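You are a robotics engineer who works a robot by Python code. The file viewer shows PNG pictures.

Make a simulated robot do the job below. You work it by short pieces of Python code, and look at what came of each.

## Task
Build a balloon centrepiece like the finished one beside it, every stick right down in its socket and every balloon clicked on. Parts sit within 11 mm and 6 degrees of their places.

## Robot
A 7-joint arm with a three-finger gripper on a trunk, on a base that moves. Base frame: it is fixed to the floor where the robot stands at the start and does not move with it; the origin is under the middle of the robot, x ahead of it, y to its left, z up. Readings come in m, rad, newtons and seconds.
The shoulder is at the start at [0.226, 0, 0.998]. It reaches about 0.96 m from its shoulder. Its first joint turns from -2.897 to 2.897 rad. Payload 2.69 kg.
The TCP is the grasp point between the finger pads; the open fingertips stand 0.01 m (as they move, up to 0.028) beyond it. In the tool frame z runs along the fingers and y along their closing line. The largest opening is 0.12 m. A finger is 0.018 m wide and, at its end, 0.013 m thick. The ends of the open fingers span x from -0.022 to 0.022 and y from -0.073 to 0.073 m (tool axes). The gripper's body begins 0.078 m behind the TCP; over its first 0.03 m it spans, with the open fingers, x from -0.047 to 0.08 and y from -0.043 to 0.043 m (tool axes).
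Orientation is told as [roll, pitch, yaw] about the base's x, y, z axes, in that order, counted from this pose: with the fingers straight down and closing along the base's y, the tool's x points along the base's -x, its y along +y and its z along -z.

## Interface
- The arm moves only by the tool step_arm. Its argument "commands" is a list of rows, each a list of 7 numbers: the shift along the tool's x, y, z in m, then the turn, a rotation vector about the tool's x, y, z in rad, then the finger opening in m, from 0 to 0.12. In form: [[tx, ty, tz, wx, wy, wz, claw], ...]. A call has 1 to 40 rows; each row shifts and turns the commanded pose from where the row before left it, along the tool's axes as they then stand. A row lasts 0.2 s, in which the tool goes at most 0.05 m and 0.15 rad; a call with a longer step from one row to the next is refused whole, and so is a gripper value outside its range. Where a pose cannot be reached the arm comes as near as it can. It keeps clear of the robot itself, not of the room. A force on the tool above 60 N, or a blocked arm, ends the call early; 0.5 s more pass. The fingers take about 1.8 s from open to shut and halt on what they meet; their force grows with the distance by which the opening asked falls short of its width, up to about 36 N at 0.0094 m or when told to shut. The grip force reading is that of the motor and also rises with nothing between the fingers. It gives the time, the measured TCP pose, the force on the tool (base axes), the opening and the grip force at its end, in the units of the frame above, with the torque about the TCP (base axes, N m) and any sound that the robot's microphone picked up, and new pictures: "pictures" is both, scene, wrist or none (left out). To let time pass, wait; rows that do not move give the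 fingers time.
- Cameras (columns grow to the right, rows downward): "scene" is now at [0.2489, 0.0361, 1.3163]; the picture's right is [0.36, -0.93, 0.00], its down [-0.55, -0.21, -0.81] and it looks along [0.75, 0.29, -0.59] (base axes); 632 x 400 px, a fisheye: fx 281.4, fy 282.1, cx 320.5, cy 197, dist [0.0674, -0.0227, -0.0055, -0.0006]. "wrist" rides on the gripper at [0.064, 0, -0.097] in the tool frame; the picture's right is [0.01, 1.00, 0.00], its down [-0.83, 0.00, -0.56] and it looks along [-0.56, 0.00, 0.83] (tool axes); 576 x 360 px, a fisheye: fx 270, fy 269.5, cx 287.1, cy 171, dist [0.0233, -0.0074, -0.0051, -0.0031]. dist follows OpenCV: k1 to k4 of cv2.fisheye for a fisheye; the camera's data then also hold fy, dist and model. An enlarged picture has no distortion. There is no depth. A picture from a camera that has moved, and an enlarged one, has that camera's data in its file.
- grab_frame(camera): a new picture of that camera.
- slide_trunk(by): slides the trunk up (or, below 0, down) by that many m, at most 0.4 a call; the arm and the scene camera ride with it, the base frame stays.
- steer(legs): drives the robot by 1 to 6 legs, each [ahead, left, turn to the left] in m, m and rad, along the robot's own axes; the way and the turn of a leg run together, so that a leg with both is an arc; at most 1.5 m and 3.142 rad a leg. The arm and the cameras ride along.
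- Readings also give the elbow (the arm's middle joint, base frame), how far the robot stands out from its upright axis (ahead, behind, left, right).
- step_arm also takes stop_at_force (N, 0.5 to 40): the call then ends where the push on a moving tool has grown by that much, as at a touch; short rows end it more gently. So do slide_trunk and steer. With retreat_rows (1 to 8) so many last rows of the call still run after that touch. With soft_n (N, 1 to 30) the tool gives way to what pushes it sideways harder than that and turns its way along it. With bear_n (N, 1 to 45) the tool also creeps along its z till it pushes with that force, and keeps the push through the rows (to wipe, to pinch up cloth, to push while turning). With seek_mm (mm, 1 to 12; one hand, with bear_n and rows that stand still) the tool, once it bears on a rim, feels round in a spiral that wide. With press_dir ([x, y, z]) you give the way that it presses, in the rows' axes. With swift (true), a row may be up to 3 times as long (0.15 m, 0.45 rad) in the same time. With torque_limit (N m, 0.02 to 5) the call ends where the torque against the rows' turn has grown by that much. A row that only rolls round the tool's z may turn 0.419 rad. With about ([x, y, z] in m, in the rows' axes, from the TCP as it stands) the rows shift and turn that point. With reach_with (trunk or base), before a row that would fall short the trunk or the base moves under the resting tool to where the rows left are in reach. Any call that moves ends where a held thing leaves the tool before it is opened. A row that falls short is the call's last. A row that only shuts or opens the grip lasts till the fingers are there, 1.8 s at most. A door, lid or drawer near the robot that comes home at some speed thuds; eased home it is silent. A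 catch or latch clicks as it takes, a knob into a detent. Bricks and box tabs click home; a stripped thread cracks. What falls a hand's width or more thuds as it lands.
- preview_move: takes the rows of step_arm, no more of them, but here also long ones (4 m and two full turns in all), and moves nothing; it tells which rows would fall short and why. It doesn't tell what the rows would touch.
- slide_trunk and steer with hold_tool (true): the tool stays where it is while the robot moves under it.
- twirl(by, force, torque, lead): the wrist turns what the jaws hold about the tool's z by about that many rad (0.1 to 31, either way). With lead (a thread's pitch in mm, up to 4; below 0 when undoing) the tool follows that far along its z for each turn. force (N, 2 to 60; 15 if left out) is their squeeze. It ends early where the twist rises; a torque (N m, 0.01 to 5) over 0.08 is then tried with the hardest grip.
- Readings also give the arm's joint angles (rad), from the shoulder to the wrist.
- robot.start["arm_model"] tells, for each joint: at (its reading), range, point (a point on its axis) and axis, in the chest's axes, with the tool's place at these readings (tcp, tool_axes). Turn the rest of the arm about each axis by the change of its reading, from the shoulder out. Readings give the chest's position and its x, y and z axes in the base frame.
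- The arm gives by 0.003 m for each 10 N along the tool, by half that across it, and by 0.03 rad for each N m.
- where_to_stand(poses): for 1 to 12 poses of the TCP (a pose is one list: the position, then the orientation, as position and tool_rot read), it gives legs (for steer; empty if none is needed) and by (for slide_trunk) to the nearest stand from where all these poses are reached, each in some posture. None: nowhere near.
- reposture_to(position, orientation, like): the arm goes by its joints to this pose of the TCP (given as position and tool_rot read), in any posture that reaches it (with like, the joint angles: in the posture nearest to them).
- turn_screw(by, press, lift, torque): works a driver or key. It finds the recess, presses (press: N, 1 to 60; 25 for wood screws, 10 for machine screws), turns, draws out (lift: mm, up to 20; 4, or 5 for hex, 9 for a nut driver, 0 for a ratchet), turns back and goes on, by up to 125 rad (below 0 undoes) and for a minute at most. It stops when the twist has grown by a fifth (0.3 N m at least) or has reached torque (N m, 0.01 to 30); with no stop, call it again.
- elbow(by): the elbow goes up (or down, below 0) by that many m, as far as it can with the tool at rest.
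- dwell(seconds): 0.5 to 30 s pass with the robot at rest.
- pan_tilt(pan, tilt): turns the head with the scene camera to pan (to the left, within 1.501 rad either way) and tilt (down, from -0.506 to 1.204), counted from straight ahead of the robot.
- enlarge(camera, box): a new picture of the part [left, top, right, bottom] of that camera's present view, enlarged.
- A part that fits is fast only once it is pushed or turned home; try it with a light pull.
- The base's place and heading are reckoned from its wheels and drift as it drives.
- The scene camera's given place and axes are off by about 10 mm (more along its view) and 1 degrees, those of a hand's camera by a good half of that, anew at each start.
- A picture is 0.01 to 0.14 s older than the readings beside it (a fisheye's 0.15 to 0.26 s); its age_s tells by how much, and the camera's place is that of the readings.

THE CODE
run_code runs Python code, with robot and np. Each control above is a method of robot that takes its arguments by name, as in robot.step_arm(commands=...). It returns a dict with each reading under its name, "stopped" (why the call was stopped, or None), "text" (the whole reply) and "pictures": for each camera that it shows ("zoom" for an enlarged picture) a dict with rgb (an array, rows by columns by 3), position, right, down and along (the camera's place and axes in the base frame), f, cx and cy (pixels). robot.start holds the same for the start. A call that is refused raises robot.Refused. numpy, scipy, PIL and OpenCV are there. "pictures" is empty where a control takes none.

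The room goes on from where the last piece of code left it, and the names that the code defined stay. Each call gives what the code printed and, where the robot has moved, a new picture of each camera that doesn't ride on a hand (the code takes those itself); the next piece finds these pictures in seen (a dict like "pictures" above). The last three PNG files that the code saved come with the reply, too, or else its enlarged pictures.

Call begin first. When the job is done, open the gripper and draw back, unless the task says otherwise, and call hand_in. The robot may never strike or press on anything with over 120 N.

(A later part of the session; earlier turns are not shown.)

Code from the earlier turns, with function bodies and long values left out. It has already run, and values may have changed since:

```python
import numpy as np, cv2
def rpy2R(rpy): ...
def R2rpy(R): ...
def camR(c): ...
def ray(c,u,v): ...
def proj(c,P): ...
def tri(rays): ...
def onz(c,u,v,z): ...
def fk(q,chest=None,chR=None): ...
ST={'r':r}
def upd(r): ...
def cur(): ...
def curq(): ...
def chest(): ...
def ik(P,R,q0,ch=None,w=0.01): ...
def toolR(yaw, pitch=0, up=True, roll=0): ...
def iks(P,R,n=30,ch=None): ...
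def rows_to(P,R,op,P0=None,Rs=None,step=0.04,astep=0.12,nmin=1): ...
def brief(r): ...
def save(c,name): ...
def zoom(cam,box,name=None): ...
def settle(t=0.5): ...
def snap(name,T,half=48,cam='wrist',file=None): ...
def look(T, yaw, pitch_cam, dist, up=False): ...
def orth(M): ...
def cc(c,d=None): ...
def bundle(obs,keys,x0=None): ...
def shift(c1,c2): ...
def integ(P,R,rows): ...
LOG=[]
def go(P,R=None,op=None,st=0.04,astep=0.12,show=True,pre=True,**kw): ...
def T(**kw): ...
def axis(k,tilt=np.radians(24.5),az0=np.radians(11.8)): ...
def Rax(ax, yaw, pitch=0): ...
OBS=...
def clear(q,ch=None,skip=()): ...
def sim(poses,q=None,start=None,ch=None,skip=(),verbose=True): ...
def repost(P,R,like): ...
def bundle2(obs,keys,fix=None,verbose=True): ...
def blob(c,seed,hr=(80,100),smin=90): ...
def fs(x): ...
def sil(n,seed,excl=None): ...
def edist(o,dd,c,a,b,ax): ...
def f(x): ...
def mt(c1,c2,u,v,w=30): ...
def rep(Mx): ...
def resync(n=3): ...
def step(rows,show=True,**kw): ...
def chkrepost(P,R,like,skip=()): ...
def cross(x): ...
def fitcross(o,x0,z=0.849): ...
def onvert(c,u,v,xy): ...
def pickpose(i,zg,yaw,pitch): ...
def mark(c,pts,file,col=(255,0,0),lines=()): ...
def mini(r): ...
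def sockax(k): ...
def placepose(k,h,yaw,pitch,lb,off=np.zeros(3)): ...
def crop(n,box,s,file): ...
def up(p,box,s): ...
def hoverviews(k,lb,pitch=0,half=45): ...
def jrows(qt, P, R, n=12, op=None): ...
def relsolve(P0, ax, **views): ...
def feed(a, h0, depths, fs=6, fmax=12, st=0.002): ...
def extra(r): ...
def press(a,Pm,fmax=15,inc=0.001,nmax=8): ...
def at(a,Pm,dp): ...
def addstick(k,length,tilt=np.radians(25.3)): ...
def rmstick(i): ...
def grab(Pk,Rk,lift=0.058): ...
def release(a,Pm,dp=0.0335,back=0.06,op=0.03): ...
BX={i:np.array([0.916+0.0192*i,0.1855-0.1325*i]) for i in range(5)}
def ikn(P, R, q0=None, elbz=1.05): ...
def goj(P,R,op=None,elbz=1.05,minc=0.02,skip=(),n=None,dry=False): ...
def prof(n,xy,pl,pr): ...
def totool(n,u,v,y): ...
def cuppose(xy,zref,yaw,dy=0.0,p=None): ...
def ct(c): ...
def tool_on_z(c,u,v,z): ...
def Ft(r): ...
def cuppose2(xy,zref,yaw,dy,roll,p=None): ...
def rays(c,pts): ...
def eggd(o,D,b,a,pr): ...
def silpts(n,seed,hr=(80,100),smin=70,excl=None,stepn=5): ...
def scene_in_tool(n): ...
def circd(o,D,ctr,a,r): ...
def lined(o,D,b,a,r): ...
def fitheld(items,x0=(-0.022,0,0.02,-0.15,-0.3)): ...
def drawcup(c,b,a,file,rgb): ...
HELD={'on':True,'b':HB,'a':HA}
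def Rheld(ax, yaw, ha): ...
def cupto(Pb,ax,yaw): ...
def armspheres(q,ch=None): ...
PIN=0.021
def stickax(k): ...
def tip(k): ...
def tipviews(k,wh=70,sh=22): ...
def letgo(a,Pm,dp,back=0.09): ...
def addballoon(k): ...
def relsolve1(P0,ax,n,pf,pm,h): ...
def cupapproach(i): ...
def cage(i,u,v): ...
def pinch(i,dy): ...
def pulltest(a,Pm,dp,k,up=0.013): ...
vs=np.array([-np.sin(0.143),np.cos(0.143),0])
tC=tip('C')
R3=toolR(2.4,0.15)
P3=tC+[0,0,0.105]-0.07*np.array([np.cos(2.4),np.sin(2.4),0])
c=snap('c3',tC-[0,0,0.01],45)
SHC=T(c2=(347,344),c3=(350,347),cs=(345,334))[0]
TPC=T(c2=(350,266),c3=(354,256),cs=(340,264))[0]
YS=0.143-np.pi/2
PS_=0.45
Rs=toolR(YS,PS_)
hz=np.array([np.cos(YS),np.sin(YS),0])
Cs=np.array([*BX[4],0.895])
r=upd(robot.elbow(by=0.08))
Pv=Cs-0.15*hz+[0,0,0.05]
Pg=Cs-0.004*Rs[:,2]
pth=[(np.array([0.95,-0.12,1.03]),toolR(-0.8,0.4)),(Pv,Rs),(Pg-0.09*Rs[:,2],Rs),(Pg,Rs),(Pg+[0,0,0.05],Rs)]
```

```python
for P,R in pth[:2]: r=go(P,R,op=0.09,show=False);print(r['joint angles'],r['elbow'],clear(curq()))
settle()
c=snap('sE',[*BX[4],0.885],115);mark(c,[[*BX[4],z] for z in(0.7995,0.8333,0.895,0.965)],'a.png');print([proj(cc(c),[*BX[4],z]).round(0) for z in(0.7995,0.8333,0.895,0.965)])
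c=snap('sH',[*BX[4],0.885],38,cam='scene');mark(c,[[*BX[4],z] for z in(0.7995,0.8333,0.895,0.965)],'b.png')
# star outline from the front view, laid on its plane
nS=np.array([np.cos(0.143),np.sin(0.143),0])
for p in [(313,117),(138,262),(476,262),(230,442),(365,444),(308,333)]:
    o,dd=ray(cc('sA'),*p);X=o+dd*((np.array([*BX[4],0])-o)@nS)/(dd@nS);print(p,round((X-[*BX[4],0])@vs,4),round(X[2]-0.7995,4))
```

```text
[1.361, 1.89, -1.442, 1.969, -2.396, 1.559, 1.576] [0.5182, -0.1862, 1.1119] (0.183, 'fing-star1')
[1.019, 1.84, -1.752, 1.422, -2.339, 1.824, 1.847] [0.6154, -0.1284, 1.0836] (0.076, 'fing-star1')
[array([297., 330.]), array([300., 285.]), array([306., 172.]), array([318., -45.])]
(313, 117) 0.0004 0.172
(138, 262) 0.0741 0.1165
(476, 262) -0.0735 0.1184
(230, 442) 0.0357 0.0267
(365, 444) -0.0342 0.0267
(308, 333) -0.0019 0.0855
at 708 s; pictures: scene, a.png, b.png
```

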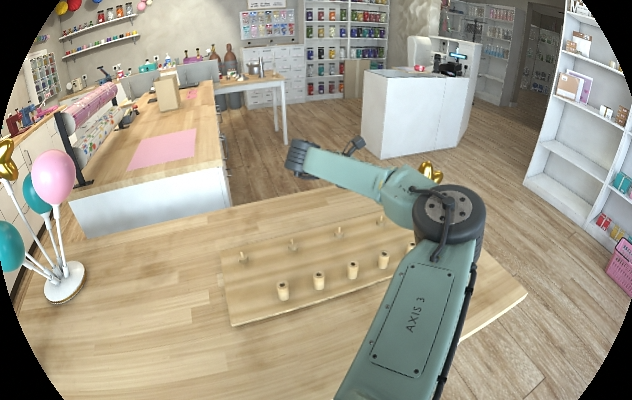

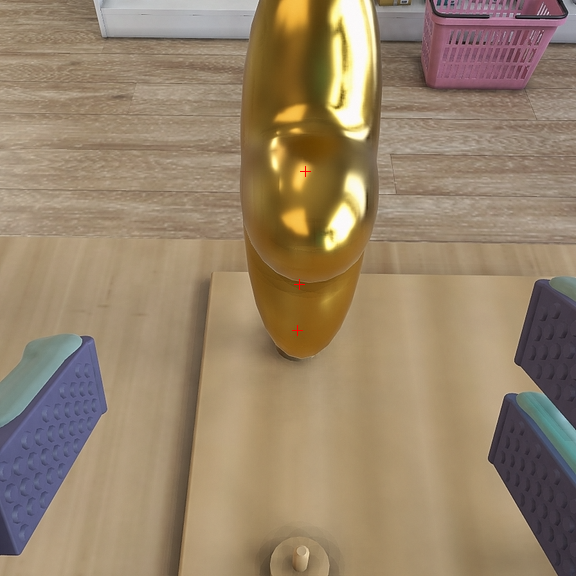

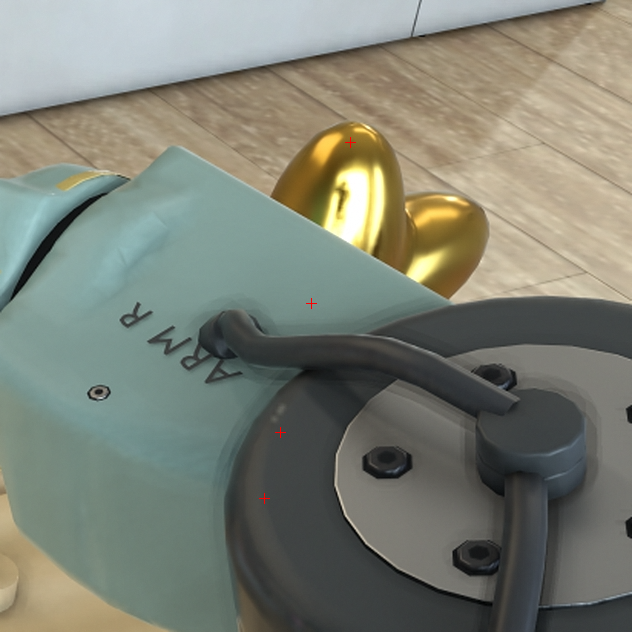

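```python
print([ (l[0]*1000).round(1) for l in LOG[-6:]],np.mean([l[1] for l in LOG[-6:]],0));resync(4)
PS_=0.25;Rs=toolR(YS,PS_);ZS=0.006;SREF=0.108
Pg=np.array([*BX[4],0.7995+SREF])-ZS*Rs[:,2]
pth=[(Pg-0.125*hz+[0,0,0.01],Rs),(Pg-0.05*hz,Rs),(Pg,Rs)]
sim(pth,skip=('star',))
r=go(*pth[0],op=0.075,st=0.02,show=False);print(r['joint angles'],r['elbow'],clear(curq()))
r=go(*pth[1],st=0.005,stop_at_force=2);settle()
P,R=cur();c=snap('sF',P+0.03*R[:,2],150);mark(c,[[*BX[4],z] for z in(0.7995,0.8333,0.9075,0.965)],'a.png')
print([proj(ct(c),[x,0,ZS+0.05]).round(0) for x in (0.05,0,-0.05)])
```

```text
[array([ 0.7,  1.9, -2.9]), array([-0.4,  1.3, -1.8]), array([ 1.8,  1.6, -1.2]), array([ 1.8,  1.4, -0.7]), array([ 3.6,  2.2, -0.5]), array([2.1, 2.4, 0.7])] [0.0021 0.0015 0.0028]
q [ 1.    1.8  -1.9   1.43 -2.51  1.82  1.94] elb [ 0.62 -0.13  1.07] clear (0.11, 'fing-table') err 0.0000 jump 0.09
q [ 1.04  1.78 -1.93  1.29 -2.55  1.65  1.88] elb [ 0.61 -0.14  1.06] clear (0.099, 'fore-stk2_2') err 0.0000 jump 0.09
q [ 1.05  1.76 -1.95  1.15 -2.56  1.53  1.83] elb [ 0.61 -0.14  1.05] clear (0.096, 'fore-stk3_2') err 0.0000 jump 0.07
[0.99, 1.852, -1.951, 1.442, -2.445, 1.789, 1.979] [0.6229, -0.1239, 1.0809] (0.05, 'fing-star1')
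position:[0.9899, -0.2924, 0.9094] | tool_rot:[-0.014, 1.32, 1.703] | force:[0.5, -1.1, -1.2] | wrist_torque:[-0.01, 0.0, 0.01] | opening:0.0754 | grip_force:0.1 | joint angles:[1.031, 1.819, -1.984, 1.295, -2.491, 1.625, 1.915] | elbow:[0.6155, -0.133, 1.0661] {"joints allow a turn about the tool's z of": [1.222, -5.061]}
   meas-cmd mm [-0.4  0.8  0.4] rad [ 0.001 -0.003  0.003]
[array([305.,  96.]), array([301., 250.]), array([297., 356.])]
at 714 s; pictures: scene, a.png
```

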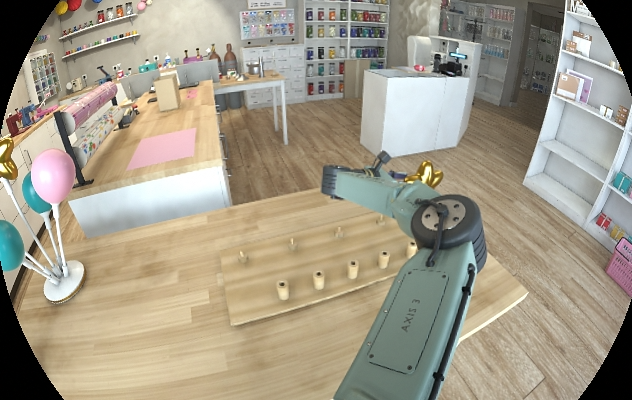

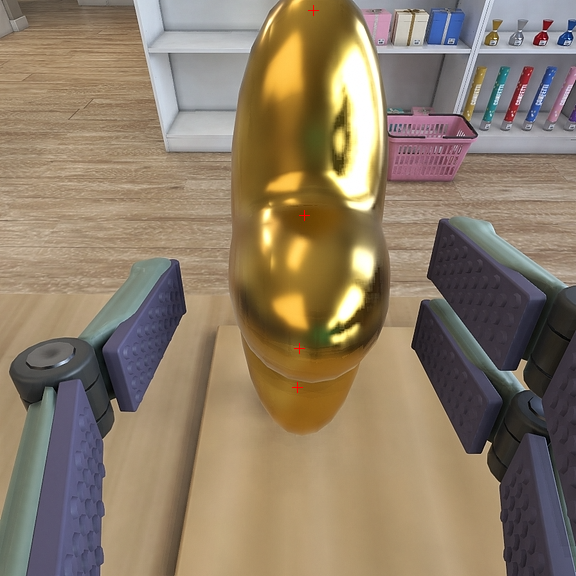

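```python
Pg=Pg+0.0012*Rs[:,1]
r=go(Pg,Rs,st=0.005,stop_at_force=2,show=False);mini(r)
assert not r['stopped']
for op in (0.056,0.052,0.0488,0.0456,0.0424,0.0392):
    r=step([[0,0,0,0,0,0,op]],show=False);r2=settle();print(op,Ft(r2),r2['opening'],r2['grip_force'],extra(r),extra(r2))
    if r2['grip_force']>6: break
P,R=cur();c=snap('sG',P+0.0*R[:,2],170,file='a.png')
```

```text
ok F [0.3, -0.1, 0.1] T [0.02, -0.01, 0.03] P [0.996, -0.3436, 0.9088] op 0.0754 grip 0.0 {}
0.056 (array([-0.1,  0. , -0.1]), array([0.01, 0.  , 0.01])) 0.0559 0.0  
0.052 (array([ 0.2, -0.5, -0.1]), array([0.01, 0.01, 0.03])) 0.0528 1.4  
0.0488 (array([ 0.1, -0.4, -0.1]), array([-0.  ,  0.01, -0.  ])) 0.0528 12.6
at 720 s; pictures: scene, a.png
```

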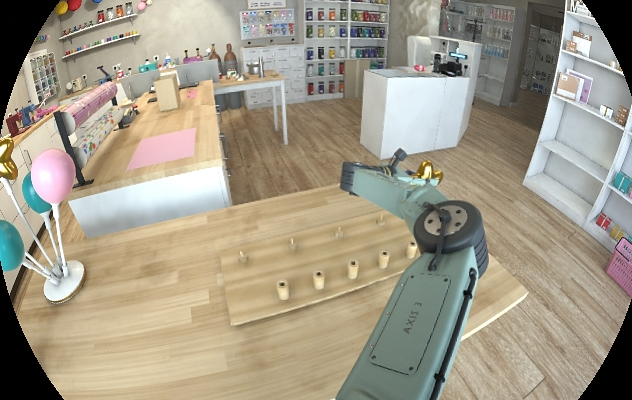

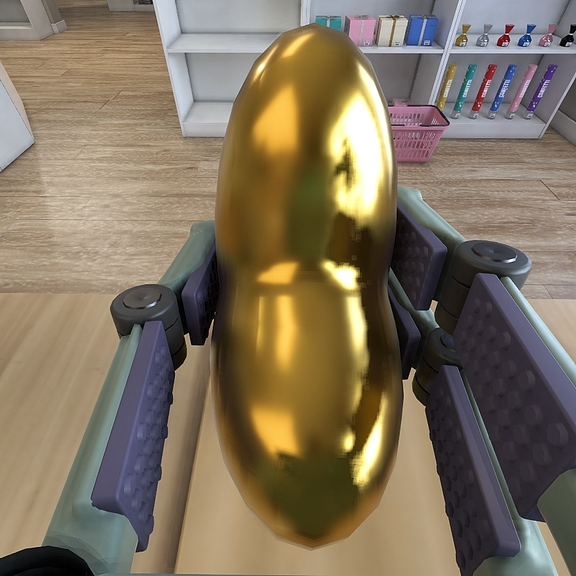

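```python
Pm_,Rm_=cur()
HB=Rs.T@(np.array([*BX[4],0.7995])-Pg);HB[1]=0.0008;HA=Rs.T@np.array([0,0,1.]);print(HB,HA)
P,R=ST['cmd']
for dz in (0.006,0.014,0.04):
    r=go(P+[0,0,dz],st=0.002,stop_at_force=4,show=False);r2=settle();print(dz,r['stopped'],Ft(r2),r2['opening'],r2['grip_force'])
    if r['stopped']: break
P,R=cur();c=snap('sG2',P+0.0*R[:,2],170,file='a.png')
for k in list(OBS):
    if k.startswith('star'): del OBS[k]
HELD.update(on=True,b=HB,a=HA)
pth=[(np.array([0.97,-0.25,1.06]),Rs),(np.array([0.94,-0.10,1.10]),toolR(-0.6,0.25)),(np.array([0.90,0.08,1.12]),toolR(0.2,0.25)),(np.array([0.86,0.20,1.14]),toolR(0.9,0.25)),(np.array([0.80,0.32,1.17]),toolR(1.6,0.25))]
sim(pth)
```

```text
[-0.1046  0.0008  0.0327] [ 0.9689 -0.     -0.2474]
0.006 None (array([ 0.1, -0.2, -0.1]), array([ 0.02,  0.01, -0.04])) 0.0528 12.6
0.014 None (array([-0.2, -0.4, -0.1]), array([0., 0., 0.])) 0.0528 13.1
0.04 None (array([-0.7,  0.1, -0.2]), array([-0.01, -0.03,  0.03])) 0.0528 12.9
q [ 1.07  2.05 -1.83  1.38 -2.34  1.74  1.76] elb [ 0.59 -0.12  1.15] clear (0.148, 'held-table') err 0.0000 jump 0.07
q [ 1.55  2.14 -1.41  2.08 -2.35  1.25  1.64] elb [ 0.45 -0.17  1.19] clear (0.21, 'held-stk4_2') err 0.0000 jump 0.15
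q [ 1.72  2.04 -1.17  2.27 -2.12  0.61  1.24] elb [ 0.4  -0.2   1.17] clear (0.241, 'held-stk2_2') err 0.0000 jump 0.11
q [ 1.46  1.69 -1.04  2.11 -1.17  0.63 -0.  ] elb [ 0.49 -0.22  1.05] clear (0.233, 'fore-table') err 0.0001 jump 0.35
q [ 0.97  1.54 -0.89  1.82 -0.77  1.06 -0.51] elb [ 0.63 -0.13  1.  ] clear (0.15, 'upper-table') err 0.0000 jump 0.12
at 727 s; pictures: scene, a.png
```

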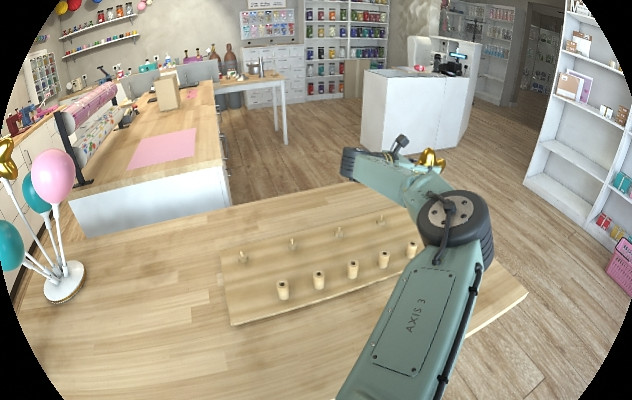

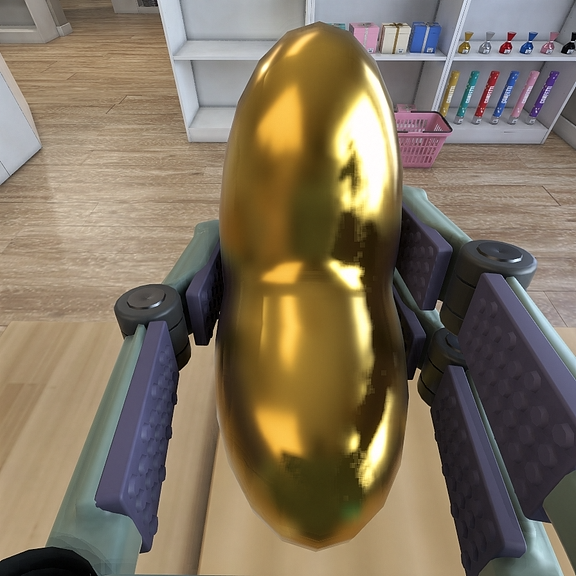

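```python
for P,R in pth:
    r=go(P,R,st=0.03,astep=0.1,show=False);print(r['joint angles'],r['elbow'],r['stopped'],r['grip_force'],clear(curq()))
    if r['elbow'][2]<1.05: r=upd(robot.elbow(by=0.1));print('  elbow',r['elbow'])
r=upd(robot.pan_tilt(pan=0.9,tilt=0.35));settle()
P,R=cur();b=P+R@HB;ah=R@HA
c=snap('gS',b+ah*0.08,75,cam='scene');mark(c,[b,b+ah*0.0338,b+ah*0.172,P+R@[0,-0.033,0.027]],'a.png');print([proj(cc(c),q).round(0) for q in(b,b+ah*0.0338,b+ah*0.172)])
c=snap('sG3',P,170,file='b.png')
```

```text
[1.07, 2.058, -1.838, 1.391, -2.327, 1.73, 1.77] [0.5878, -0.1183, 1.1518] None 13.1 (0.206, 'held-stk4_2')
[1.492, 1.911, -1.302, 2.086, -2.454, 1.408, 1.471] [0.4774, -0.2003, 1.1215] None 12.9 (0.238, 'body-stk2_2')
[1.606, 1.799, -1.094, 2.279, -2.108, 0.834, 1.049] [0.4339, -0.2203, 1.091] None 12.4 (0.252, 'held-stk0_2')
[1.421, 1.625, -1.009, 2.114, -1.243, 0.693, 0.028] [0.4992, -0.2124, 1.0332] None 12.5 (0.214, 'fore-table')
  elbow [0.4441, -0.2052, 1.1323]
[1.082, 1.676, -1.031, 1.834, -0.541, 0.942, -0.682] [0.6025, -0.1534, 1.0518] None 12.7 (0.18, 'held-mR')
[array([187., 375.]), array([200., 334.]), array([265., 138.])]
at 740 s; pictures: scene, a.png, b.png
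```

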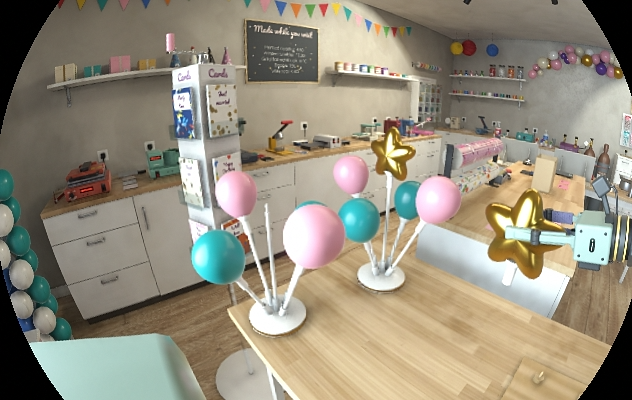

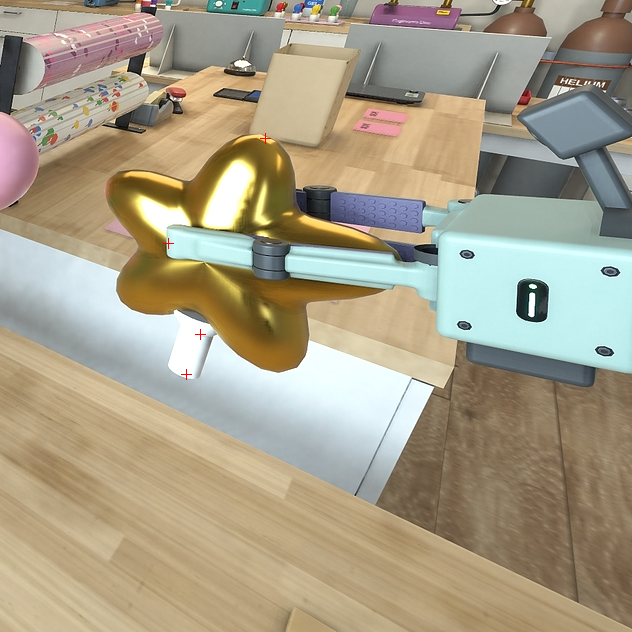

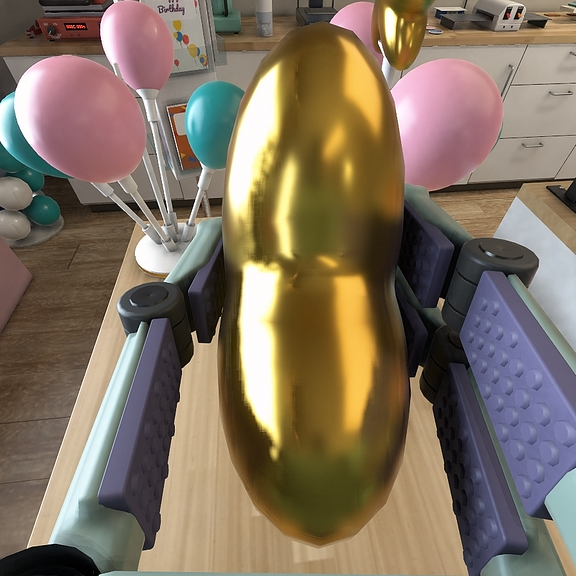

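```python
HB=np.array([-0.1046,0.0008,0.0335]);HELD.update(b=HB)
a=np.array([0,0,1.]);yw=np.radians(99)
Pe,Re=cupto(TPC+a*0.006,a,yw);hz=np.array([np.cos(yw),np.sin(yw),0])
pth=[(np.array([0.66,0.44,1.28]),Re),(Pe-0.12*hz+[0,0,0.075],Re),(Pe+[0,0,0.06],Re),(Pe,Re),cupto(SHC,a,yw)]
sim(pth,skip=('myC',))
```

```text
q [ 0.93  1.98 -0.87  1.87 -0.43  0.78 -0.43] elb [ 0.61 -0.09  1.16] clear (0.145, 'held-BR') err 0.0000 jump 0.06
q [ 0.35  2.16 -0.99  1.72 -1.02  0.63  0.17] elb [0.66 0.09 1.21] clear (0.094, 'held-BR') err 0.0000 jump 0.19
q [-0.04  2.16 -1.21  1.47 -1.22  0.62  0.24] elb [0.65 0.21 1.21] clear (0.108, 'held-BR') err 0.0000 jump 0.10
q [ 0.02  2.14 -1.29  1.62 -1.32  0.48  0.35] elb [0.66 0.19 1.2 ] clear (0.055, 'body-BR') err 0.0000 jump 0.08
q [ 0.04  2.14 -1.34  1.68 -1.37  0.42  0.41] elb [0.66 0.18 1.2 ] clear (0.029, 'body-BR') err 0.0000 jump 0.07
at 740 s; pictures: none, as the robot has not moved
```

```python
for P,R in pth[:3]:
    r=go(P,R,st=0.025,astep=0.1,show=False);print(r['joint angles'],r['elbow'],r['stopped'],r['grip_force'],clear(curq(),skip=('myC',)))
r=go(Pe+[0,0,0.03],Re,st=0.01,show=False)
print([ (l[0]*1000).round(1) for l in LOG[-6:]],np.mean([l[1] for l in LOG[-6:]],0));resync(4)
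r=go(Pe,Re,st=0.005,stop_at_force=2);settle()
def starviews():
    P,R=cur();b=P+R@HB
    c=snap('hs',TPC+[0,0,0.003],20,cam='scene');mark(c,[TPC,SHC,b],'a.png');print([proj(cc(c),q).round(0) for q in(TPC,SHC,b)])
    snap('hb',TPC+[0,0,0.04],65,cam='scene',file='b.png')
starviews()
```

```text
[0.93, 1.981, -0.874, 1.883, -0.436, 0.775, -0.428] [0.6165, -0.0928, 1.1609] None 12.5 (0.143, 'held-BR')
[0.307, 2.121, -0.965, 1.723, -1.108, 0.684, 0.223] [0.6664, 0.0971, 1.1989] None 12.5 (0.101, 'held-BR')
[-0.15, 1.981, -1.033, 1.477, -1.504, 0.826, 0.314] [0.6707, 0.2425, 1.1584] None 12.5 (0.111, 'body-BR')
[array([-2. , -0.3, -1.6]), array([-1.1, -1.2, -0.5]), array([-0.4, -1.3, -1.4]), array([-2.7,  1. , -2.3]), array([-2.5,  0.5, -3.2]), array([-2.4,  1.9, -2.2])] [-0.0018 -0.0008  0.0013]
position:[0.5424, 0.7549, 1.2323] | tool_rot:[0.001, 1.317, -1.412] | force:[-0.3, 0.0, 0.2] | wrist_torque:[0.01, -0.04, 0.0] | opening:0.0528 | grip_force:12.8 | joint angles:[-0.122, 1.857, -1.045, 1.618, -1.648, 0.801, 0.389] | elbow:[0.6924, 0.2344, 1.1126] {"joints allow a turn about the tool's z of": [2.618, -3.316]}
   meas-cmd mm [0.2 0.4 0.3] rad [-0.004 -0.001  0.001]
[array([334., 342.]), array([339., 413.]), array([332., 320.])]
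at 751 s; pictures: scene, a.png, b.png
```

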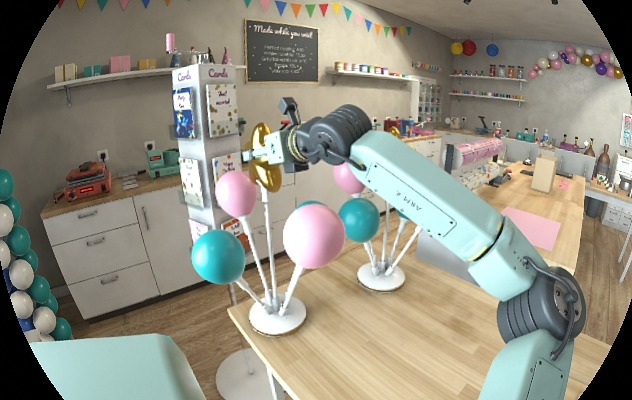

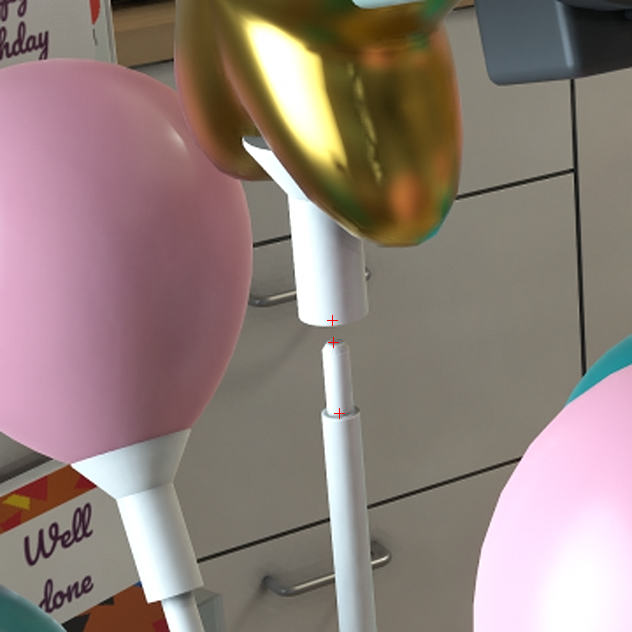

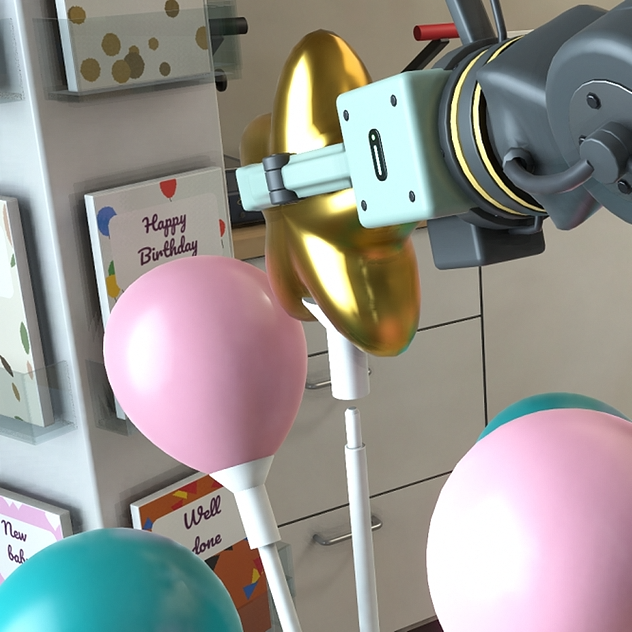

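```python
h_=0.0275;Pm=ST['cmd'][0]-a*h_
dm=feed(a,h_,[-0.019,-0.015,-0.010,-0.005],fs=2,fmax=2.5,st=0.001)
starviews()
```

```text
aim -19.0 got -21.7  Fax -0.3 Flat(tool) [0.  0.2 0.1] T [-0.01  0.04 -0.03]  
aim -15.0 got -16.5  Fax -0.2 Flat(tool) [-0.  -0.2 -0.1] T [-0.    0.03 -0.01]  
aim -10.0 got -11.9  Fax -0.4 Flat(tool) [-0.  -0.4 -0. ] T [-0.02 -0.02 -0.  ]  
aim -5.0 got -5.9  Fax 0.0 Flat(tool) [-0.1 -0.2 -0.2] T [ 0.    0.01 -0.03]  
[array([334., 342.]), array([339., 413.]), array([340., 395.])]
at 759 s; pictures: scene, a.png, b.png
```

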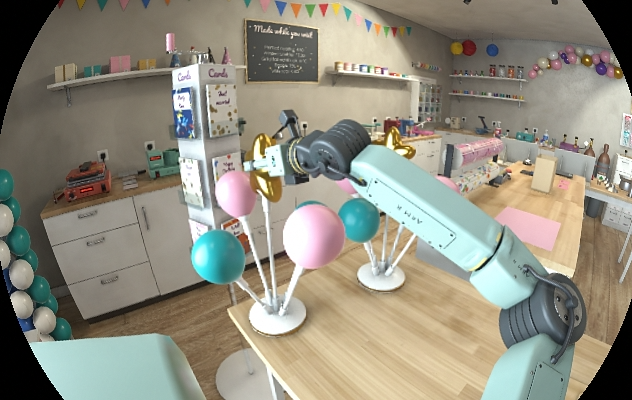

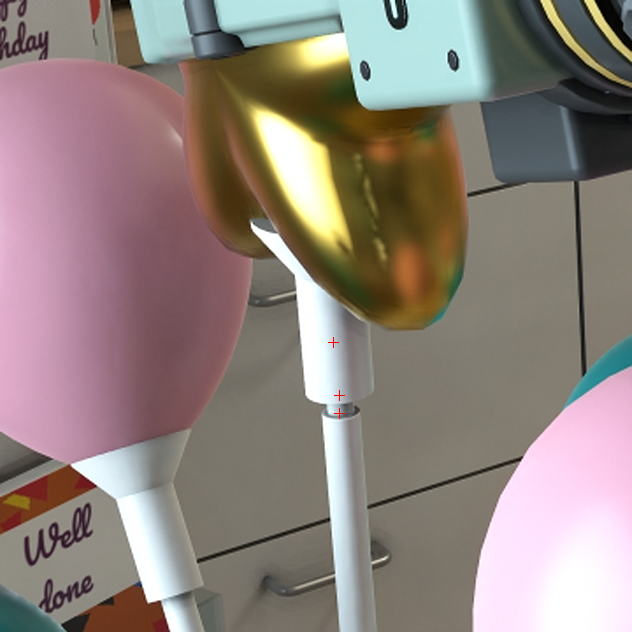

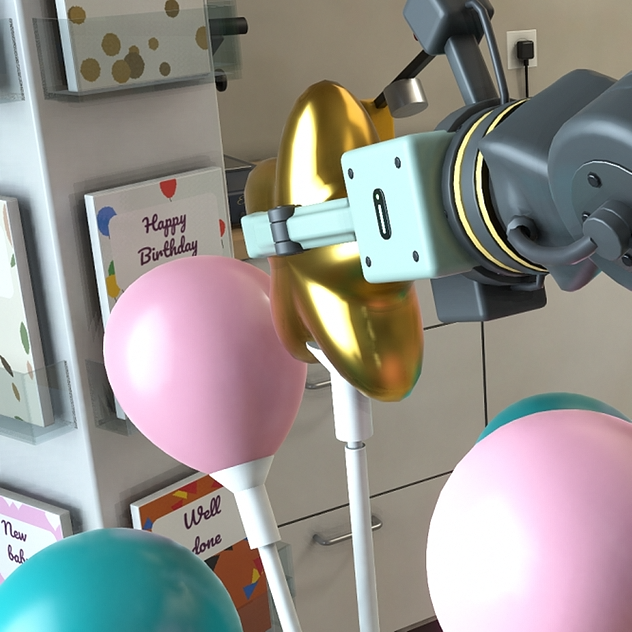

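```python
press(a,Pm,6,inc=0.0012,nmax=12)
press(a,Pm,3.5,inc=0.001,nmax=4)
dp=(Pm-ST['cmd'][0])@a
starviews()
```

```text
cmd -3.8 got -4.0 Fax 0.2 Flat [-0.1 -0.3 -0.3]   
cmd -2.6 got -4.6 Fax -0.2 Flat [-0.1 -0.1 -0.2]   
cmd -1.4 got -3.4 Fax -0.4 Flat [ 0.1 -0.   0.3]   
cmd -0.2 got -0.2 Fax -0.7 Flat [ 0.1 -0.3  0.2]  {'heard': 'snap'} 
cmd 0.8 got -0.3 Fax 1.8 Flat [-0.  -0.1 -0. ]   
cmd 1.8 got -0.3 Fax 2.8 Flat [-0.   0.1 -0.1]   
cmd 2.8 got 0.0 Fax 6.1 Flat [ 0.  -0.5  0. ]   
[array([334., 344.]), array([340., 414.]), array([340., 418.])]
at 766 s; pictures: scene, a.png, b.png
```

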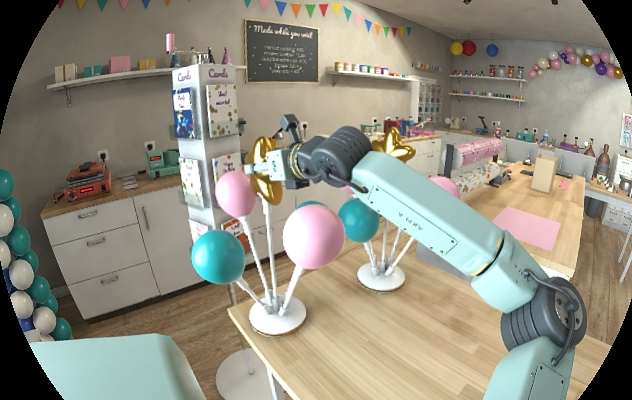

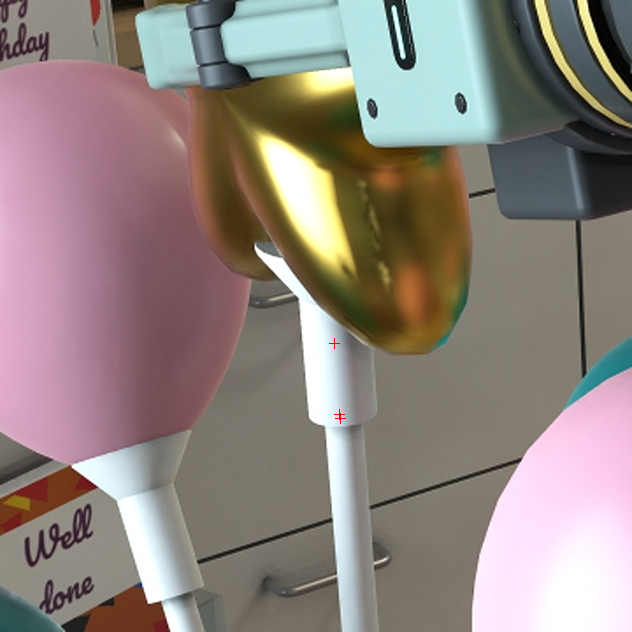

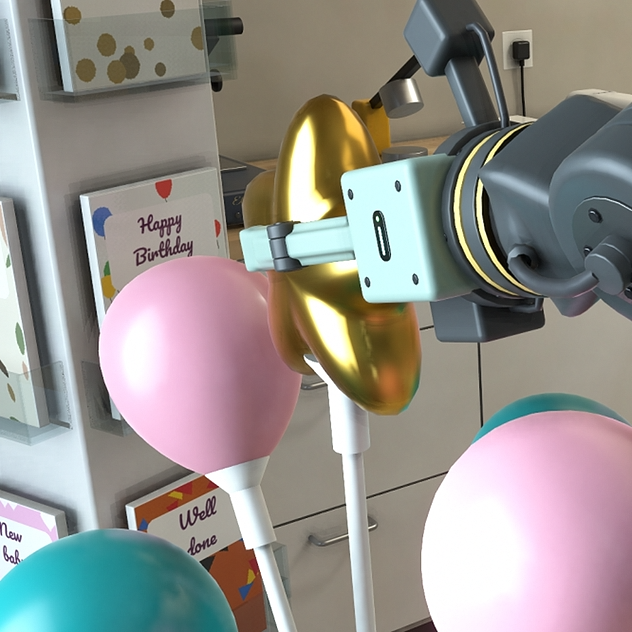

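```python
at(a,Pm,-0.009)
snap('hs',TPC,20,cam='scene',file='a.png')
at(a,Pm,0.0);at(a,Pm,0.0025);at(a,Pm,0.0008)
snap('hs',TPC,20,cam='scene',file='b.png')
```

```text
cmd -9.0 got -8.9 Fax -0.1  
cmd 0.0 got -0.5 Fax -0.4  
cmd 2.5 got -1.4 Fax 3.1  
cmd 0.8 got -1.5 Fax 2.0
at 772 s; pictures: scene, a.png, b.png
```

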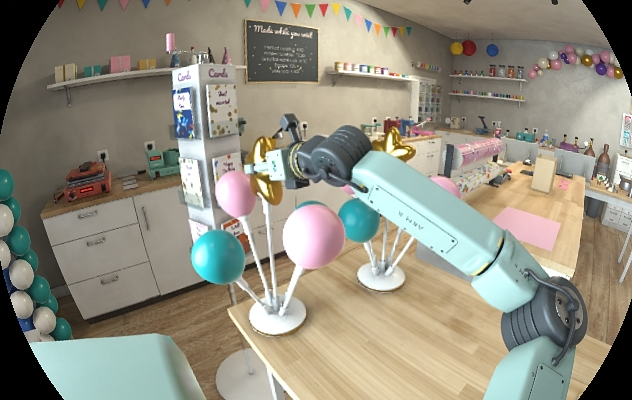

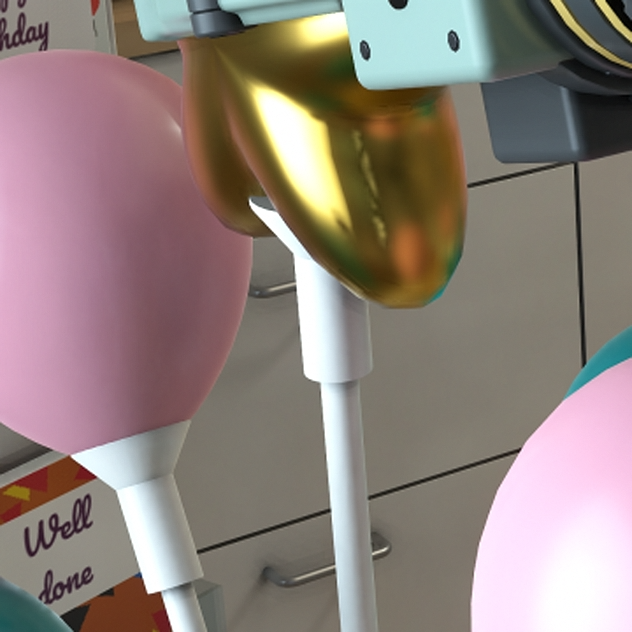

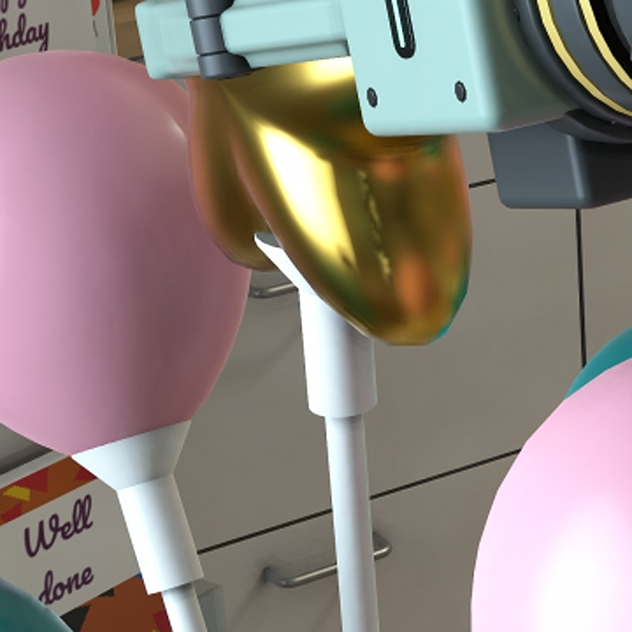

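```python
import inspect
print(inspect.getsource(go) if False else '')
try:
    print(cur())
    print(ST['cmd'])
except Exception as e: print(e)
r=step([[0,0,0,0,0,0,0.06],[0,0,0,0,0,0,0.06]])
try: mini(r)
except Exception as e: print(e)
print(r['text'] if isinstance(r,dict) else r)
```

```text
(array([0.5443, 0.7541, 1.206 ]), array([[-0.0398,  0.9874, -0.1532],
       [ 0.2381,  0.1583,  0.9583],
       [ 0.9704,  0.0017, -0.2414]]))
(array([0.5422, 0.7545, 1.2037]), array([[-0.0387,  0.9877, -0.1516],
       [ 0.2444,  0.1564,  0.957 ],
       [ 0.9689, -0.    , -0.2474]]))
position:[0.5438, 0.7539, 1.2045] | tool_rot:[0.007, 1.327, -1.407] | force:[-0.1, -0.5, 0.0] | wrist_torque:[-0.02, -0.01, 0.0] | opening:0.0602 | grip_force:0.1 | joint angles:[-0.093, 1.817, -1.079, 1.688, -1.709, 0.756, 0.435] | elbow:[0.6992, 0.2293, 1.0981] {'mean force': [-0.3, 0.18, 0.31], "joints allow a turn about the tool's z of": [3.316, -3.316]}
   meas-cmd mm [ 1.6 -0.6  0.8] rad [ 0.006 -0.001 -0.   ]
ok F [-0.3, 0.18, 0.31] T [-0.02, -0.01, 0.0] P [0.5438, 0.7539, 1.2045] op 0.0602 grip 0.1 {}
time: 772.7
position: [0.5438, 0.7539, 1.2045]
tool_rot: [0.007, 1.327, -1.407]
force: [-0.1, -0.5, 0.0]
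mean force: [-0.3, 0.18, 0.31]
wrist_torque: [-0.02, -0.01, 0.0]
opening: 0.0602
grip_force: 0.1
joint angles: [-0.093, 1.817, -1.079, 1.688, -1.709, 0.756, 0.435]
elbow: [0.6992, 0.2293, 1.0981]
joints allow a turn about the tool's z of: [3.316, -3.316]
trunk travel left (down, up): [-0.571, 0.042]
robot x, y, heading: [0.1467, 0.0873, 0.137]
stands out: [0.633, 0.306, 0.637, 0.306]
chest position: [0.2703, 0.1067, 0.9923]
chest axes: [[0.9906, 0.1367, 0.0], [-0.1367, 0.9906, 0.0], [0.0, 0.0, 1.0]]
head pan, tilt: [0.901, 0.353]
at 773 s; pictures: scene
```

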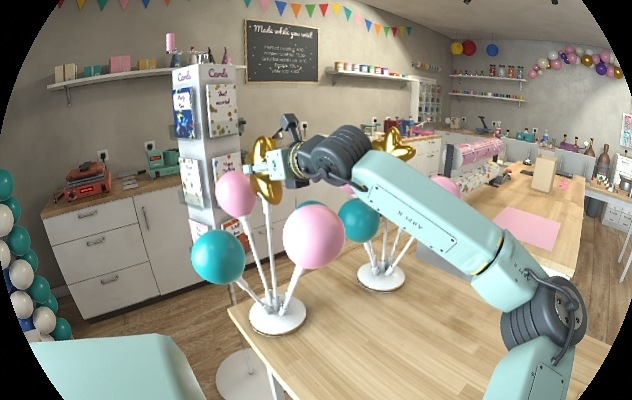

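```python
HELD['on']=False
r=step([[0,0,0,0,0,0,0.085],[0,0,0,0,0,0,0.085]])
P0,R0=ST['cmd']
print(P0)
back=-R0[:,2]  # back along fingers (rises 0.25 per m)
r=go(P0+back*0.05,op=0.085,st=0.01,stop_at_force=2.0,show=True) if False else None
import inspect
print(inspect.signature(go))
```

```text
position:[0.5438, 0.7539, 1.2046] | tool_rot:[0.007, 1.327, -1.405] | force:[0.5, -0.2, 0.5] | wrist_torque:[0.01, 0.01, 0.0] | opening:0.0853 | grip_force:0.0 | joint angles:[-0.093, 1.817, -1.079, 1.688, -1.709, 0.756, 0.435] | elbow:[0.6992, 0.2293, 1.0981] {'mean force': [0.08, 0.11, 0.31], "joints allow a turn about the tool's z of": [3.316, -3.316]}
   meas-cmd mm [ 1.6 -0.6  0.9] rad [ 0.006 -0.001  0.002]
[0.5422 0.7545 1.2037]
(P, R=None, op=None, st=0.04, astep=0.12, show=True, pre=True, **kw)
at 774 s; pictures: scene
```

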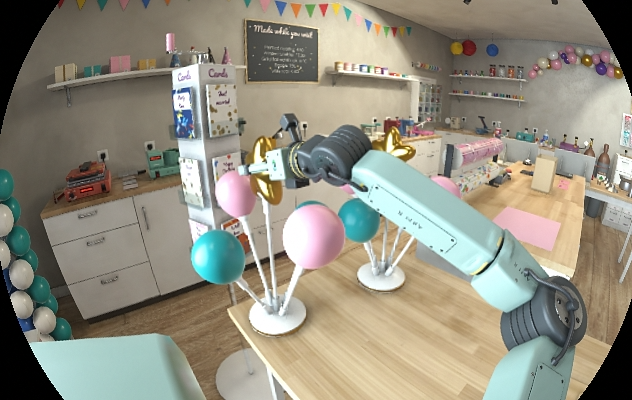

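```python
P0,R0=ST['cmd']
back=-R0[:,2]
r=go(P0+back*0.06,op=0.085,st=0.01,stop_at_force=2.5)
print(r['stopped'])
if not r['stopped']:
    r=go(P0+back*0.13+np.array([0,0,0.01]),op=0.085,st=0.015,stop_at_force=2.5,pictures='both')
    print(r['stopped'])
```

```text
position:[0.5508, 0.6957, 1.219] | tool_rot:[0.009, 1.327, -1.403] | force:[-0.1, 0.6, -0.7] | wrist_torque:[-0.01, 0.0, 0.04] | opening:0.0853 | grip_force:0.1 | joint angles:[0.045, 1.806, -0.988, 1.813, -1.639, 0.801, 0.433] | elbow:[0.7115, 0.1806, 1.0954] {"joints allow a turn about the tool's z of": [2.618, -3.316]}
   meas-cmd mm [-0.5 -1.4  0.4] rad [ 0.928  1.085 -1.184]
None
position:[0.5623, 0.6303, 1.2464] | tool_rot:[0.009, 1.327, -1.405] | force:[0.0, -0.9, 0.4] | wrist_torque:[-0.01, 0.0, 0.02] | opening:0.0853 | grip_force:0.1 | joint angles:[0.182, 1.796, -0.859, 1.894, -1.515, 0.876, 0.391] | elbow:[0.7158, 0.13, 1.0961] {"joints allow a turn about the tool's z of": [2.618, -3.316]}
   meas-cmd mm [0.4 0.2 0.5] rad [ 0.929  1.085 -1.185]
None
at 780 s; pictures: scene
```

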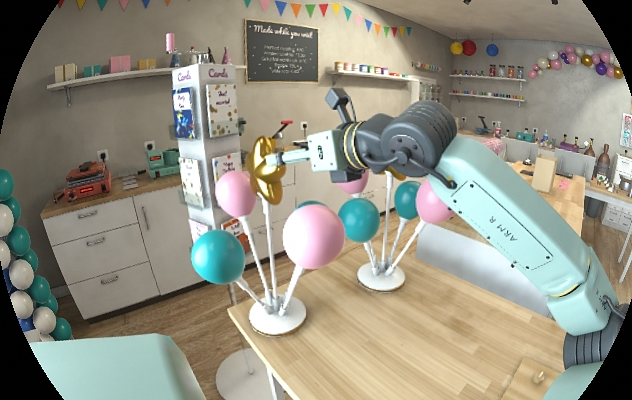

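```python
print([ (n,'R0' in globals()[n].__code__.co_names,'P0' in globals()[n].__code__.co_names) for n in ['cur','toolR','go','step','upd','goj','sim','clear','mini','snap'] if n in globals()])
R0=np.diag([-1.,1.,-1.])
print(cur()); print(ST['cmd'])
print(toolR(1.728,0.25))
```

```text
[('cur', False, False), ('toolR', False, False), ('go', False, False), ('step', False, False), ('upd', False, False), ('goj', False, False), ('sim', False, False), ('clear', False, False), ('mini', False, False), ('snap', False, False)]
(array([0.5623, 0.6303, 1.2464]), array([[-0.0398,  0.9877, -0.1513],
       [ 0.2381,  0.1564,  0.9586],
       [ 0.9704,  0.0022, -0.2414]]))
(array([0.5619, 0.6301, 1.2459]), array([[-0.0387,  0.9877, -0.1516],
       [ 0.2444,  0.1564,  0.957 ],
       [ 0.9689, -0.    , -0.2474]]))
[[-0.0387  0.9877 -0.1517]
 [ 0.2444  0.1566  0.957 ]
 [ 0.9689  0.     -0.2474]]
at 780 s; pictures: none, as the robot has not moved
```

```python
Pc,Rc=ST['cmd']
Pn=Pc-hz*0.12+np.array([0.0,0,0.0])
try: print(sim([(Pn,Rc)]))
except Exception as e: print('sim',e)
r=go(Pn,op=0.085,st=0.025,stop_at_force=4,pictures='both')
from PIL import Image
Image.fromarray(r['pictures']['wrist']['rgb']).resize((1152,720),Image.LANCZOS).save('w1.png')
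```

```text
q [ 0.41  1.67 -0.66  2.06 -1.33  1.01  0.31] elb [0.72 0.05 1.05] clear (0.064, 'fing-BR') err 0.0000 jump 0.08
[ 0.4097  1.6653 -0.6591  2.0605 -1.334   1.0115  0.3123]
position:[0.5816, 0.5105, 1.2465] | tool_rot:[0.009, 1.329, -1.405] | force:[0.2, 0.3, 0.6] | wrist_torque:[0.01, -0.01, 0.0] | opening:0.0853 | grip_force:0.0 | joint angles:[0.415, 1.66, -0.665, 2.068, -1.337, 0.998, 0.311] | elbow:[0.7198, 0.0439, 1.0581] {"joints allow a turn about the tool's z of": [3.316, -3.316]}
   meas-cmd mm [ 0.9 -1.1  0.6] rad [ 0.008 -0.001 -0.   ]
at 785 s; pictures: scene, w1.png
```

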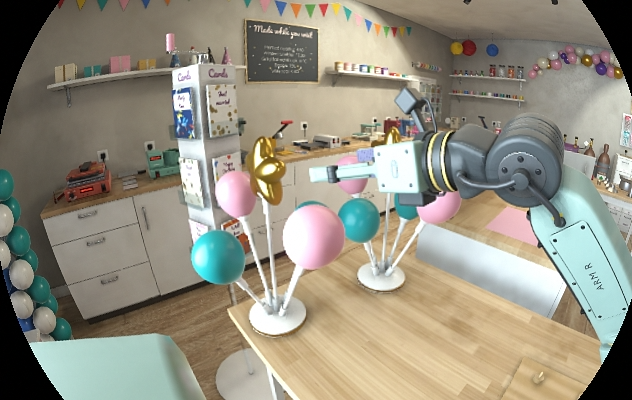

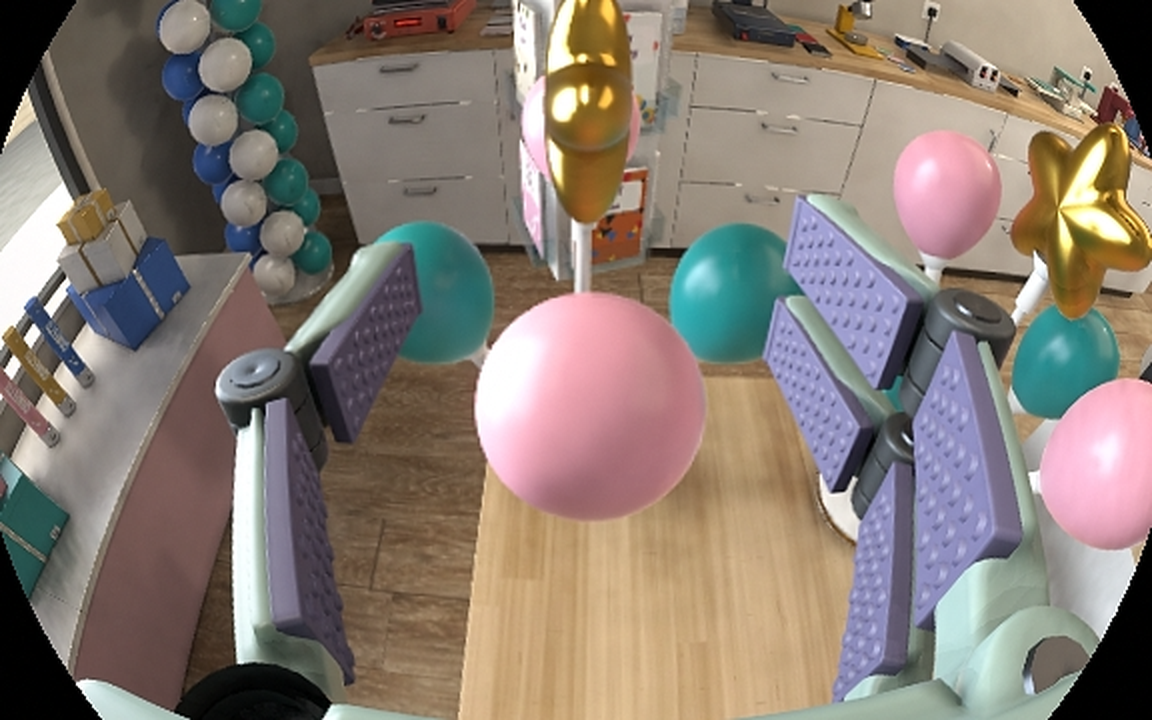

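```python
Pc,Rc=ST['cmd']
cands=[(np.array([0.68,0.42,1.23]),toolR(1.55,0.3)),(np.array([0.78,0.30,1.13]),toolR(1.4,0.35))]
print(sim(cands))
```

```text
q [ 0.62  1.56 -0.59  2.03 -1.26  1.17  0.18] elb [ 0.7  -0.03  1.02] clear (0.116, 'fing-BR') err 0.0000 jump 0.06
q [ 0.86  1.27 -0.63  2.05 -1.27  1.32 -0.09] elb [ 0.65 -0.1   0.91] clear (0.066, 'upper-table') err 0.0000 jump 0.06
[ 0.8624  1.2652 -0.6314  2.0518 -1.2709  1.3206 -0.0864]
at 785 s; pictures: none, as the robot has not moved
```

```python
r=go(np.array([0.68,0.42,1.25]),toolR(1.55,0.3),op=0.085,st=0.03,pictures='both')
print(r['stopped'])
Pc,Rc=ST['cmd']
print(sim([(np.array([0.74,0.30,1.28]),toolR(1.2,0.35)),(np.array([0.80,0.15,1.28]),toolR(0.8,0.45))]))
```

```text
position:[0.6812, 0.4178, 1.251] | tool_rot:[-0.01, 1.273, -1.603] | force:[0.5, 0.1, -0.3] | wrist_torque:[0.01, -0.01, 0.0] | opening:0.0853 | grip_force:0.1 | joint angles:[0.609, 1.602, -0.569, 1.976, -1.237, 1.183, 0.178] | elbow:[0.6992, -0.0263, 1.0322] {"joints allow a turn about the tool's z of": [3.491, -3.142]}
   meas-cmd mm [ 1.2 -2.2  1. ] rad [ 0.002  0.003 -0.002]
None
q [ 0.86  1.67 -0.47  1.92 -1.26  1.33  0.26] elb [ 0.65 -0.1   1.06] clear (0.167, 'upper-table') err 0.0000 jump 0.07
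q [ 1.12  1.7  -0.44  1.82 -1.34  1.51  0.27] elb [ 0.58 -0.17  1.07] clear (0.175, 'upper-table') err 0.0000 jump 0.06
[ 1.1152  1.6975 -0.4397  1.8185 -1.3383  1.5066  0.2653]
at 786 s; pictures: scene
```

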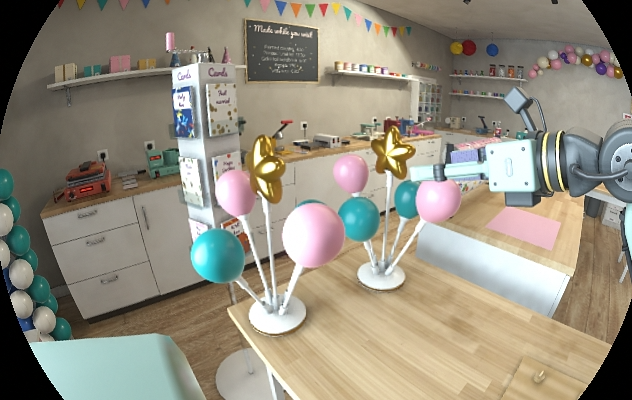

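```python
r=go(np.array([0.74,0.30,1.28]),toolR(1.45,0.2),op=0.085,st=0.03,pictures='both')
w_final1=r['pictures']['wrist']
Image.fromarray(w_final1['rgb']).resize((1152,720),Image.LANCZOS).save('w1.png')
z1=robot.enlarge(camera='scene',box=[180,125,370,345])
Image.fromarray(z1['pictures']['zoom']['rgb']).save('z1.png')
z2=robot.enlarge(camera='scene',box=[320,115,480,300])
Image.fromarray(z2['pictures']['zoom']['rgb']).save('z2.png')
```

```text
position:[0.7412, 0.2988, 1.2806] | tool_rot:[0.022, 1.374, -1.668] | force:[0.2, 0.8, 0.0] | wrist_torque:[0.01, -0.03, -0.02] | opening:0.0853 | grip_force:0.1 | joint angles:[0.766, 1.508, -0.426, 1.874, -1.143, 1.286, 0.017] | elbow:[0.6709, -0.0806, 1.0003] {"joints allow a turn about the tool's z of": [3.665, -3.142]}
   meas-cmd mm [ 1.2 -1.2  0.6] rad [ 0.003 -0.005  0.002]
at 788 s; pictures: scene, w1.png, z1.png, z2.png
```

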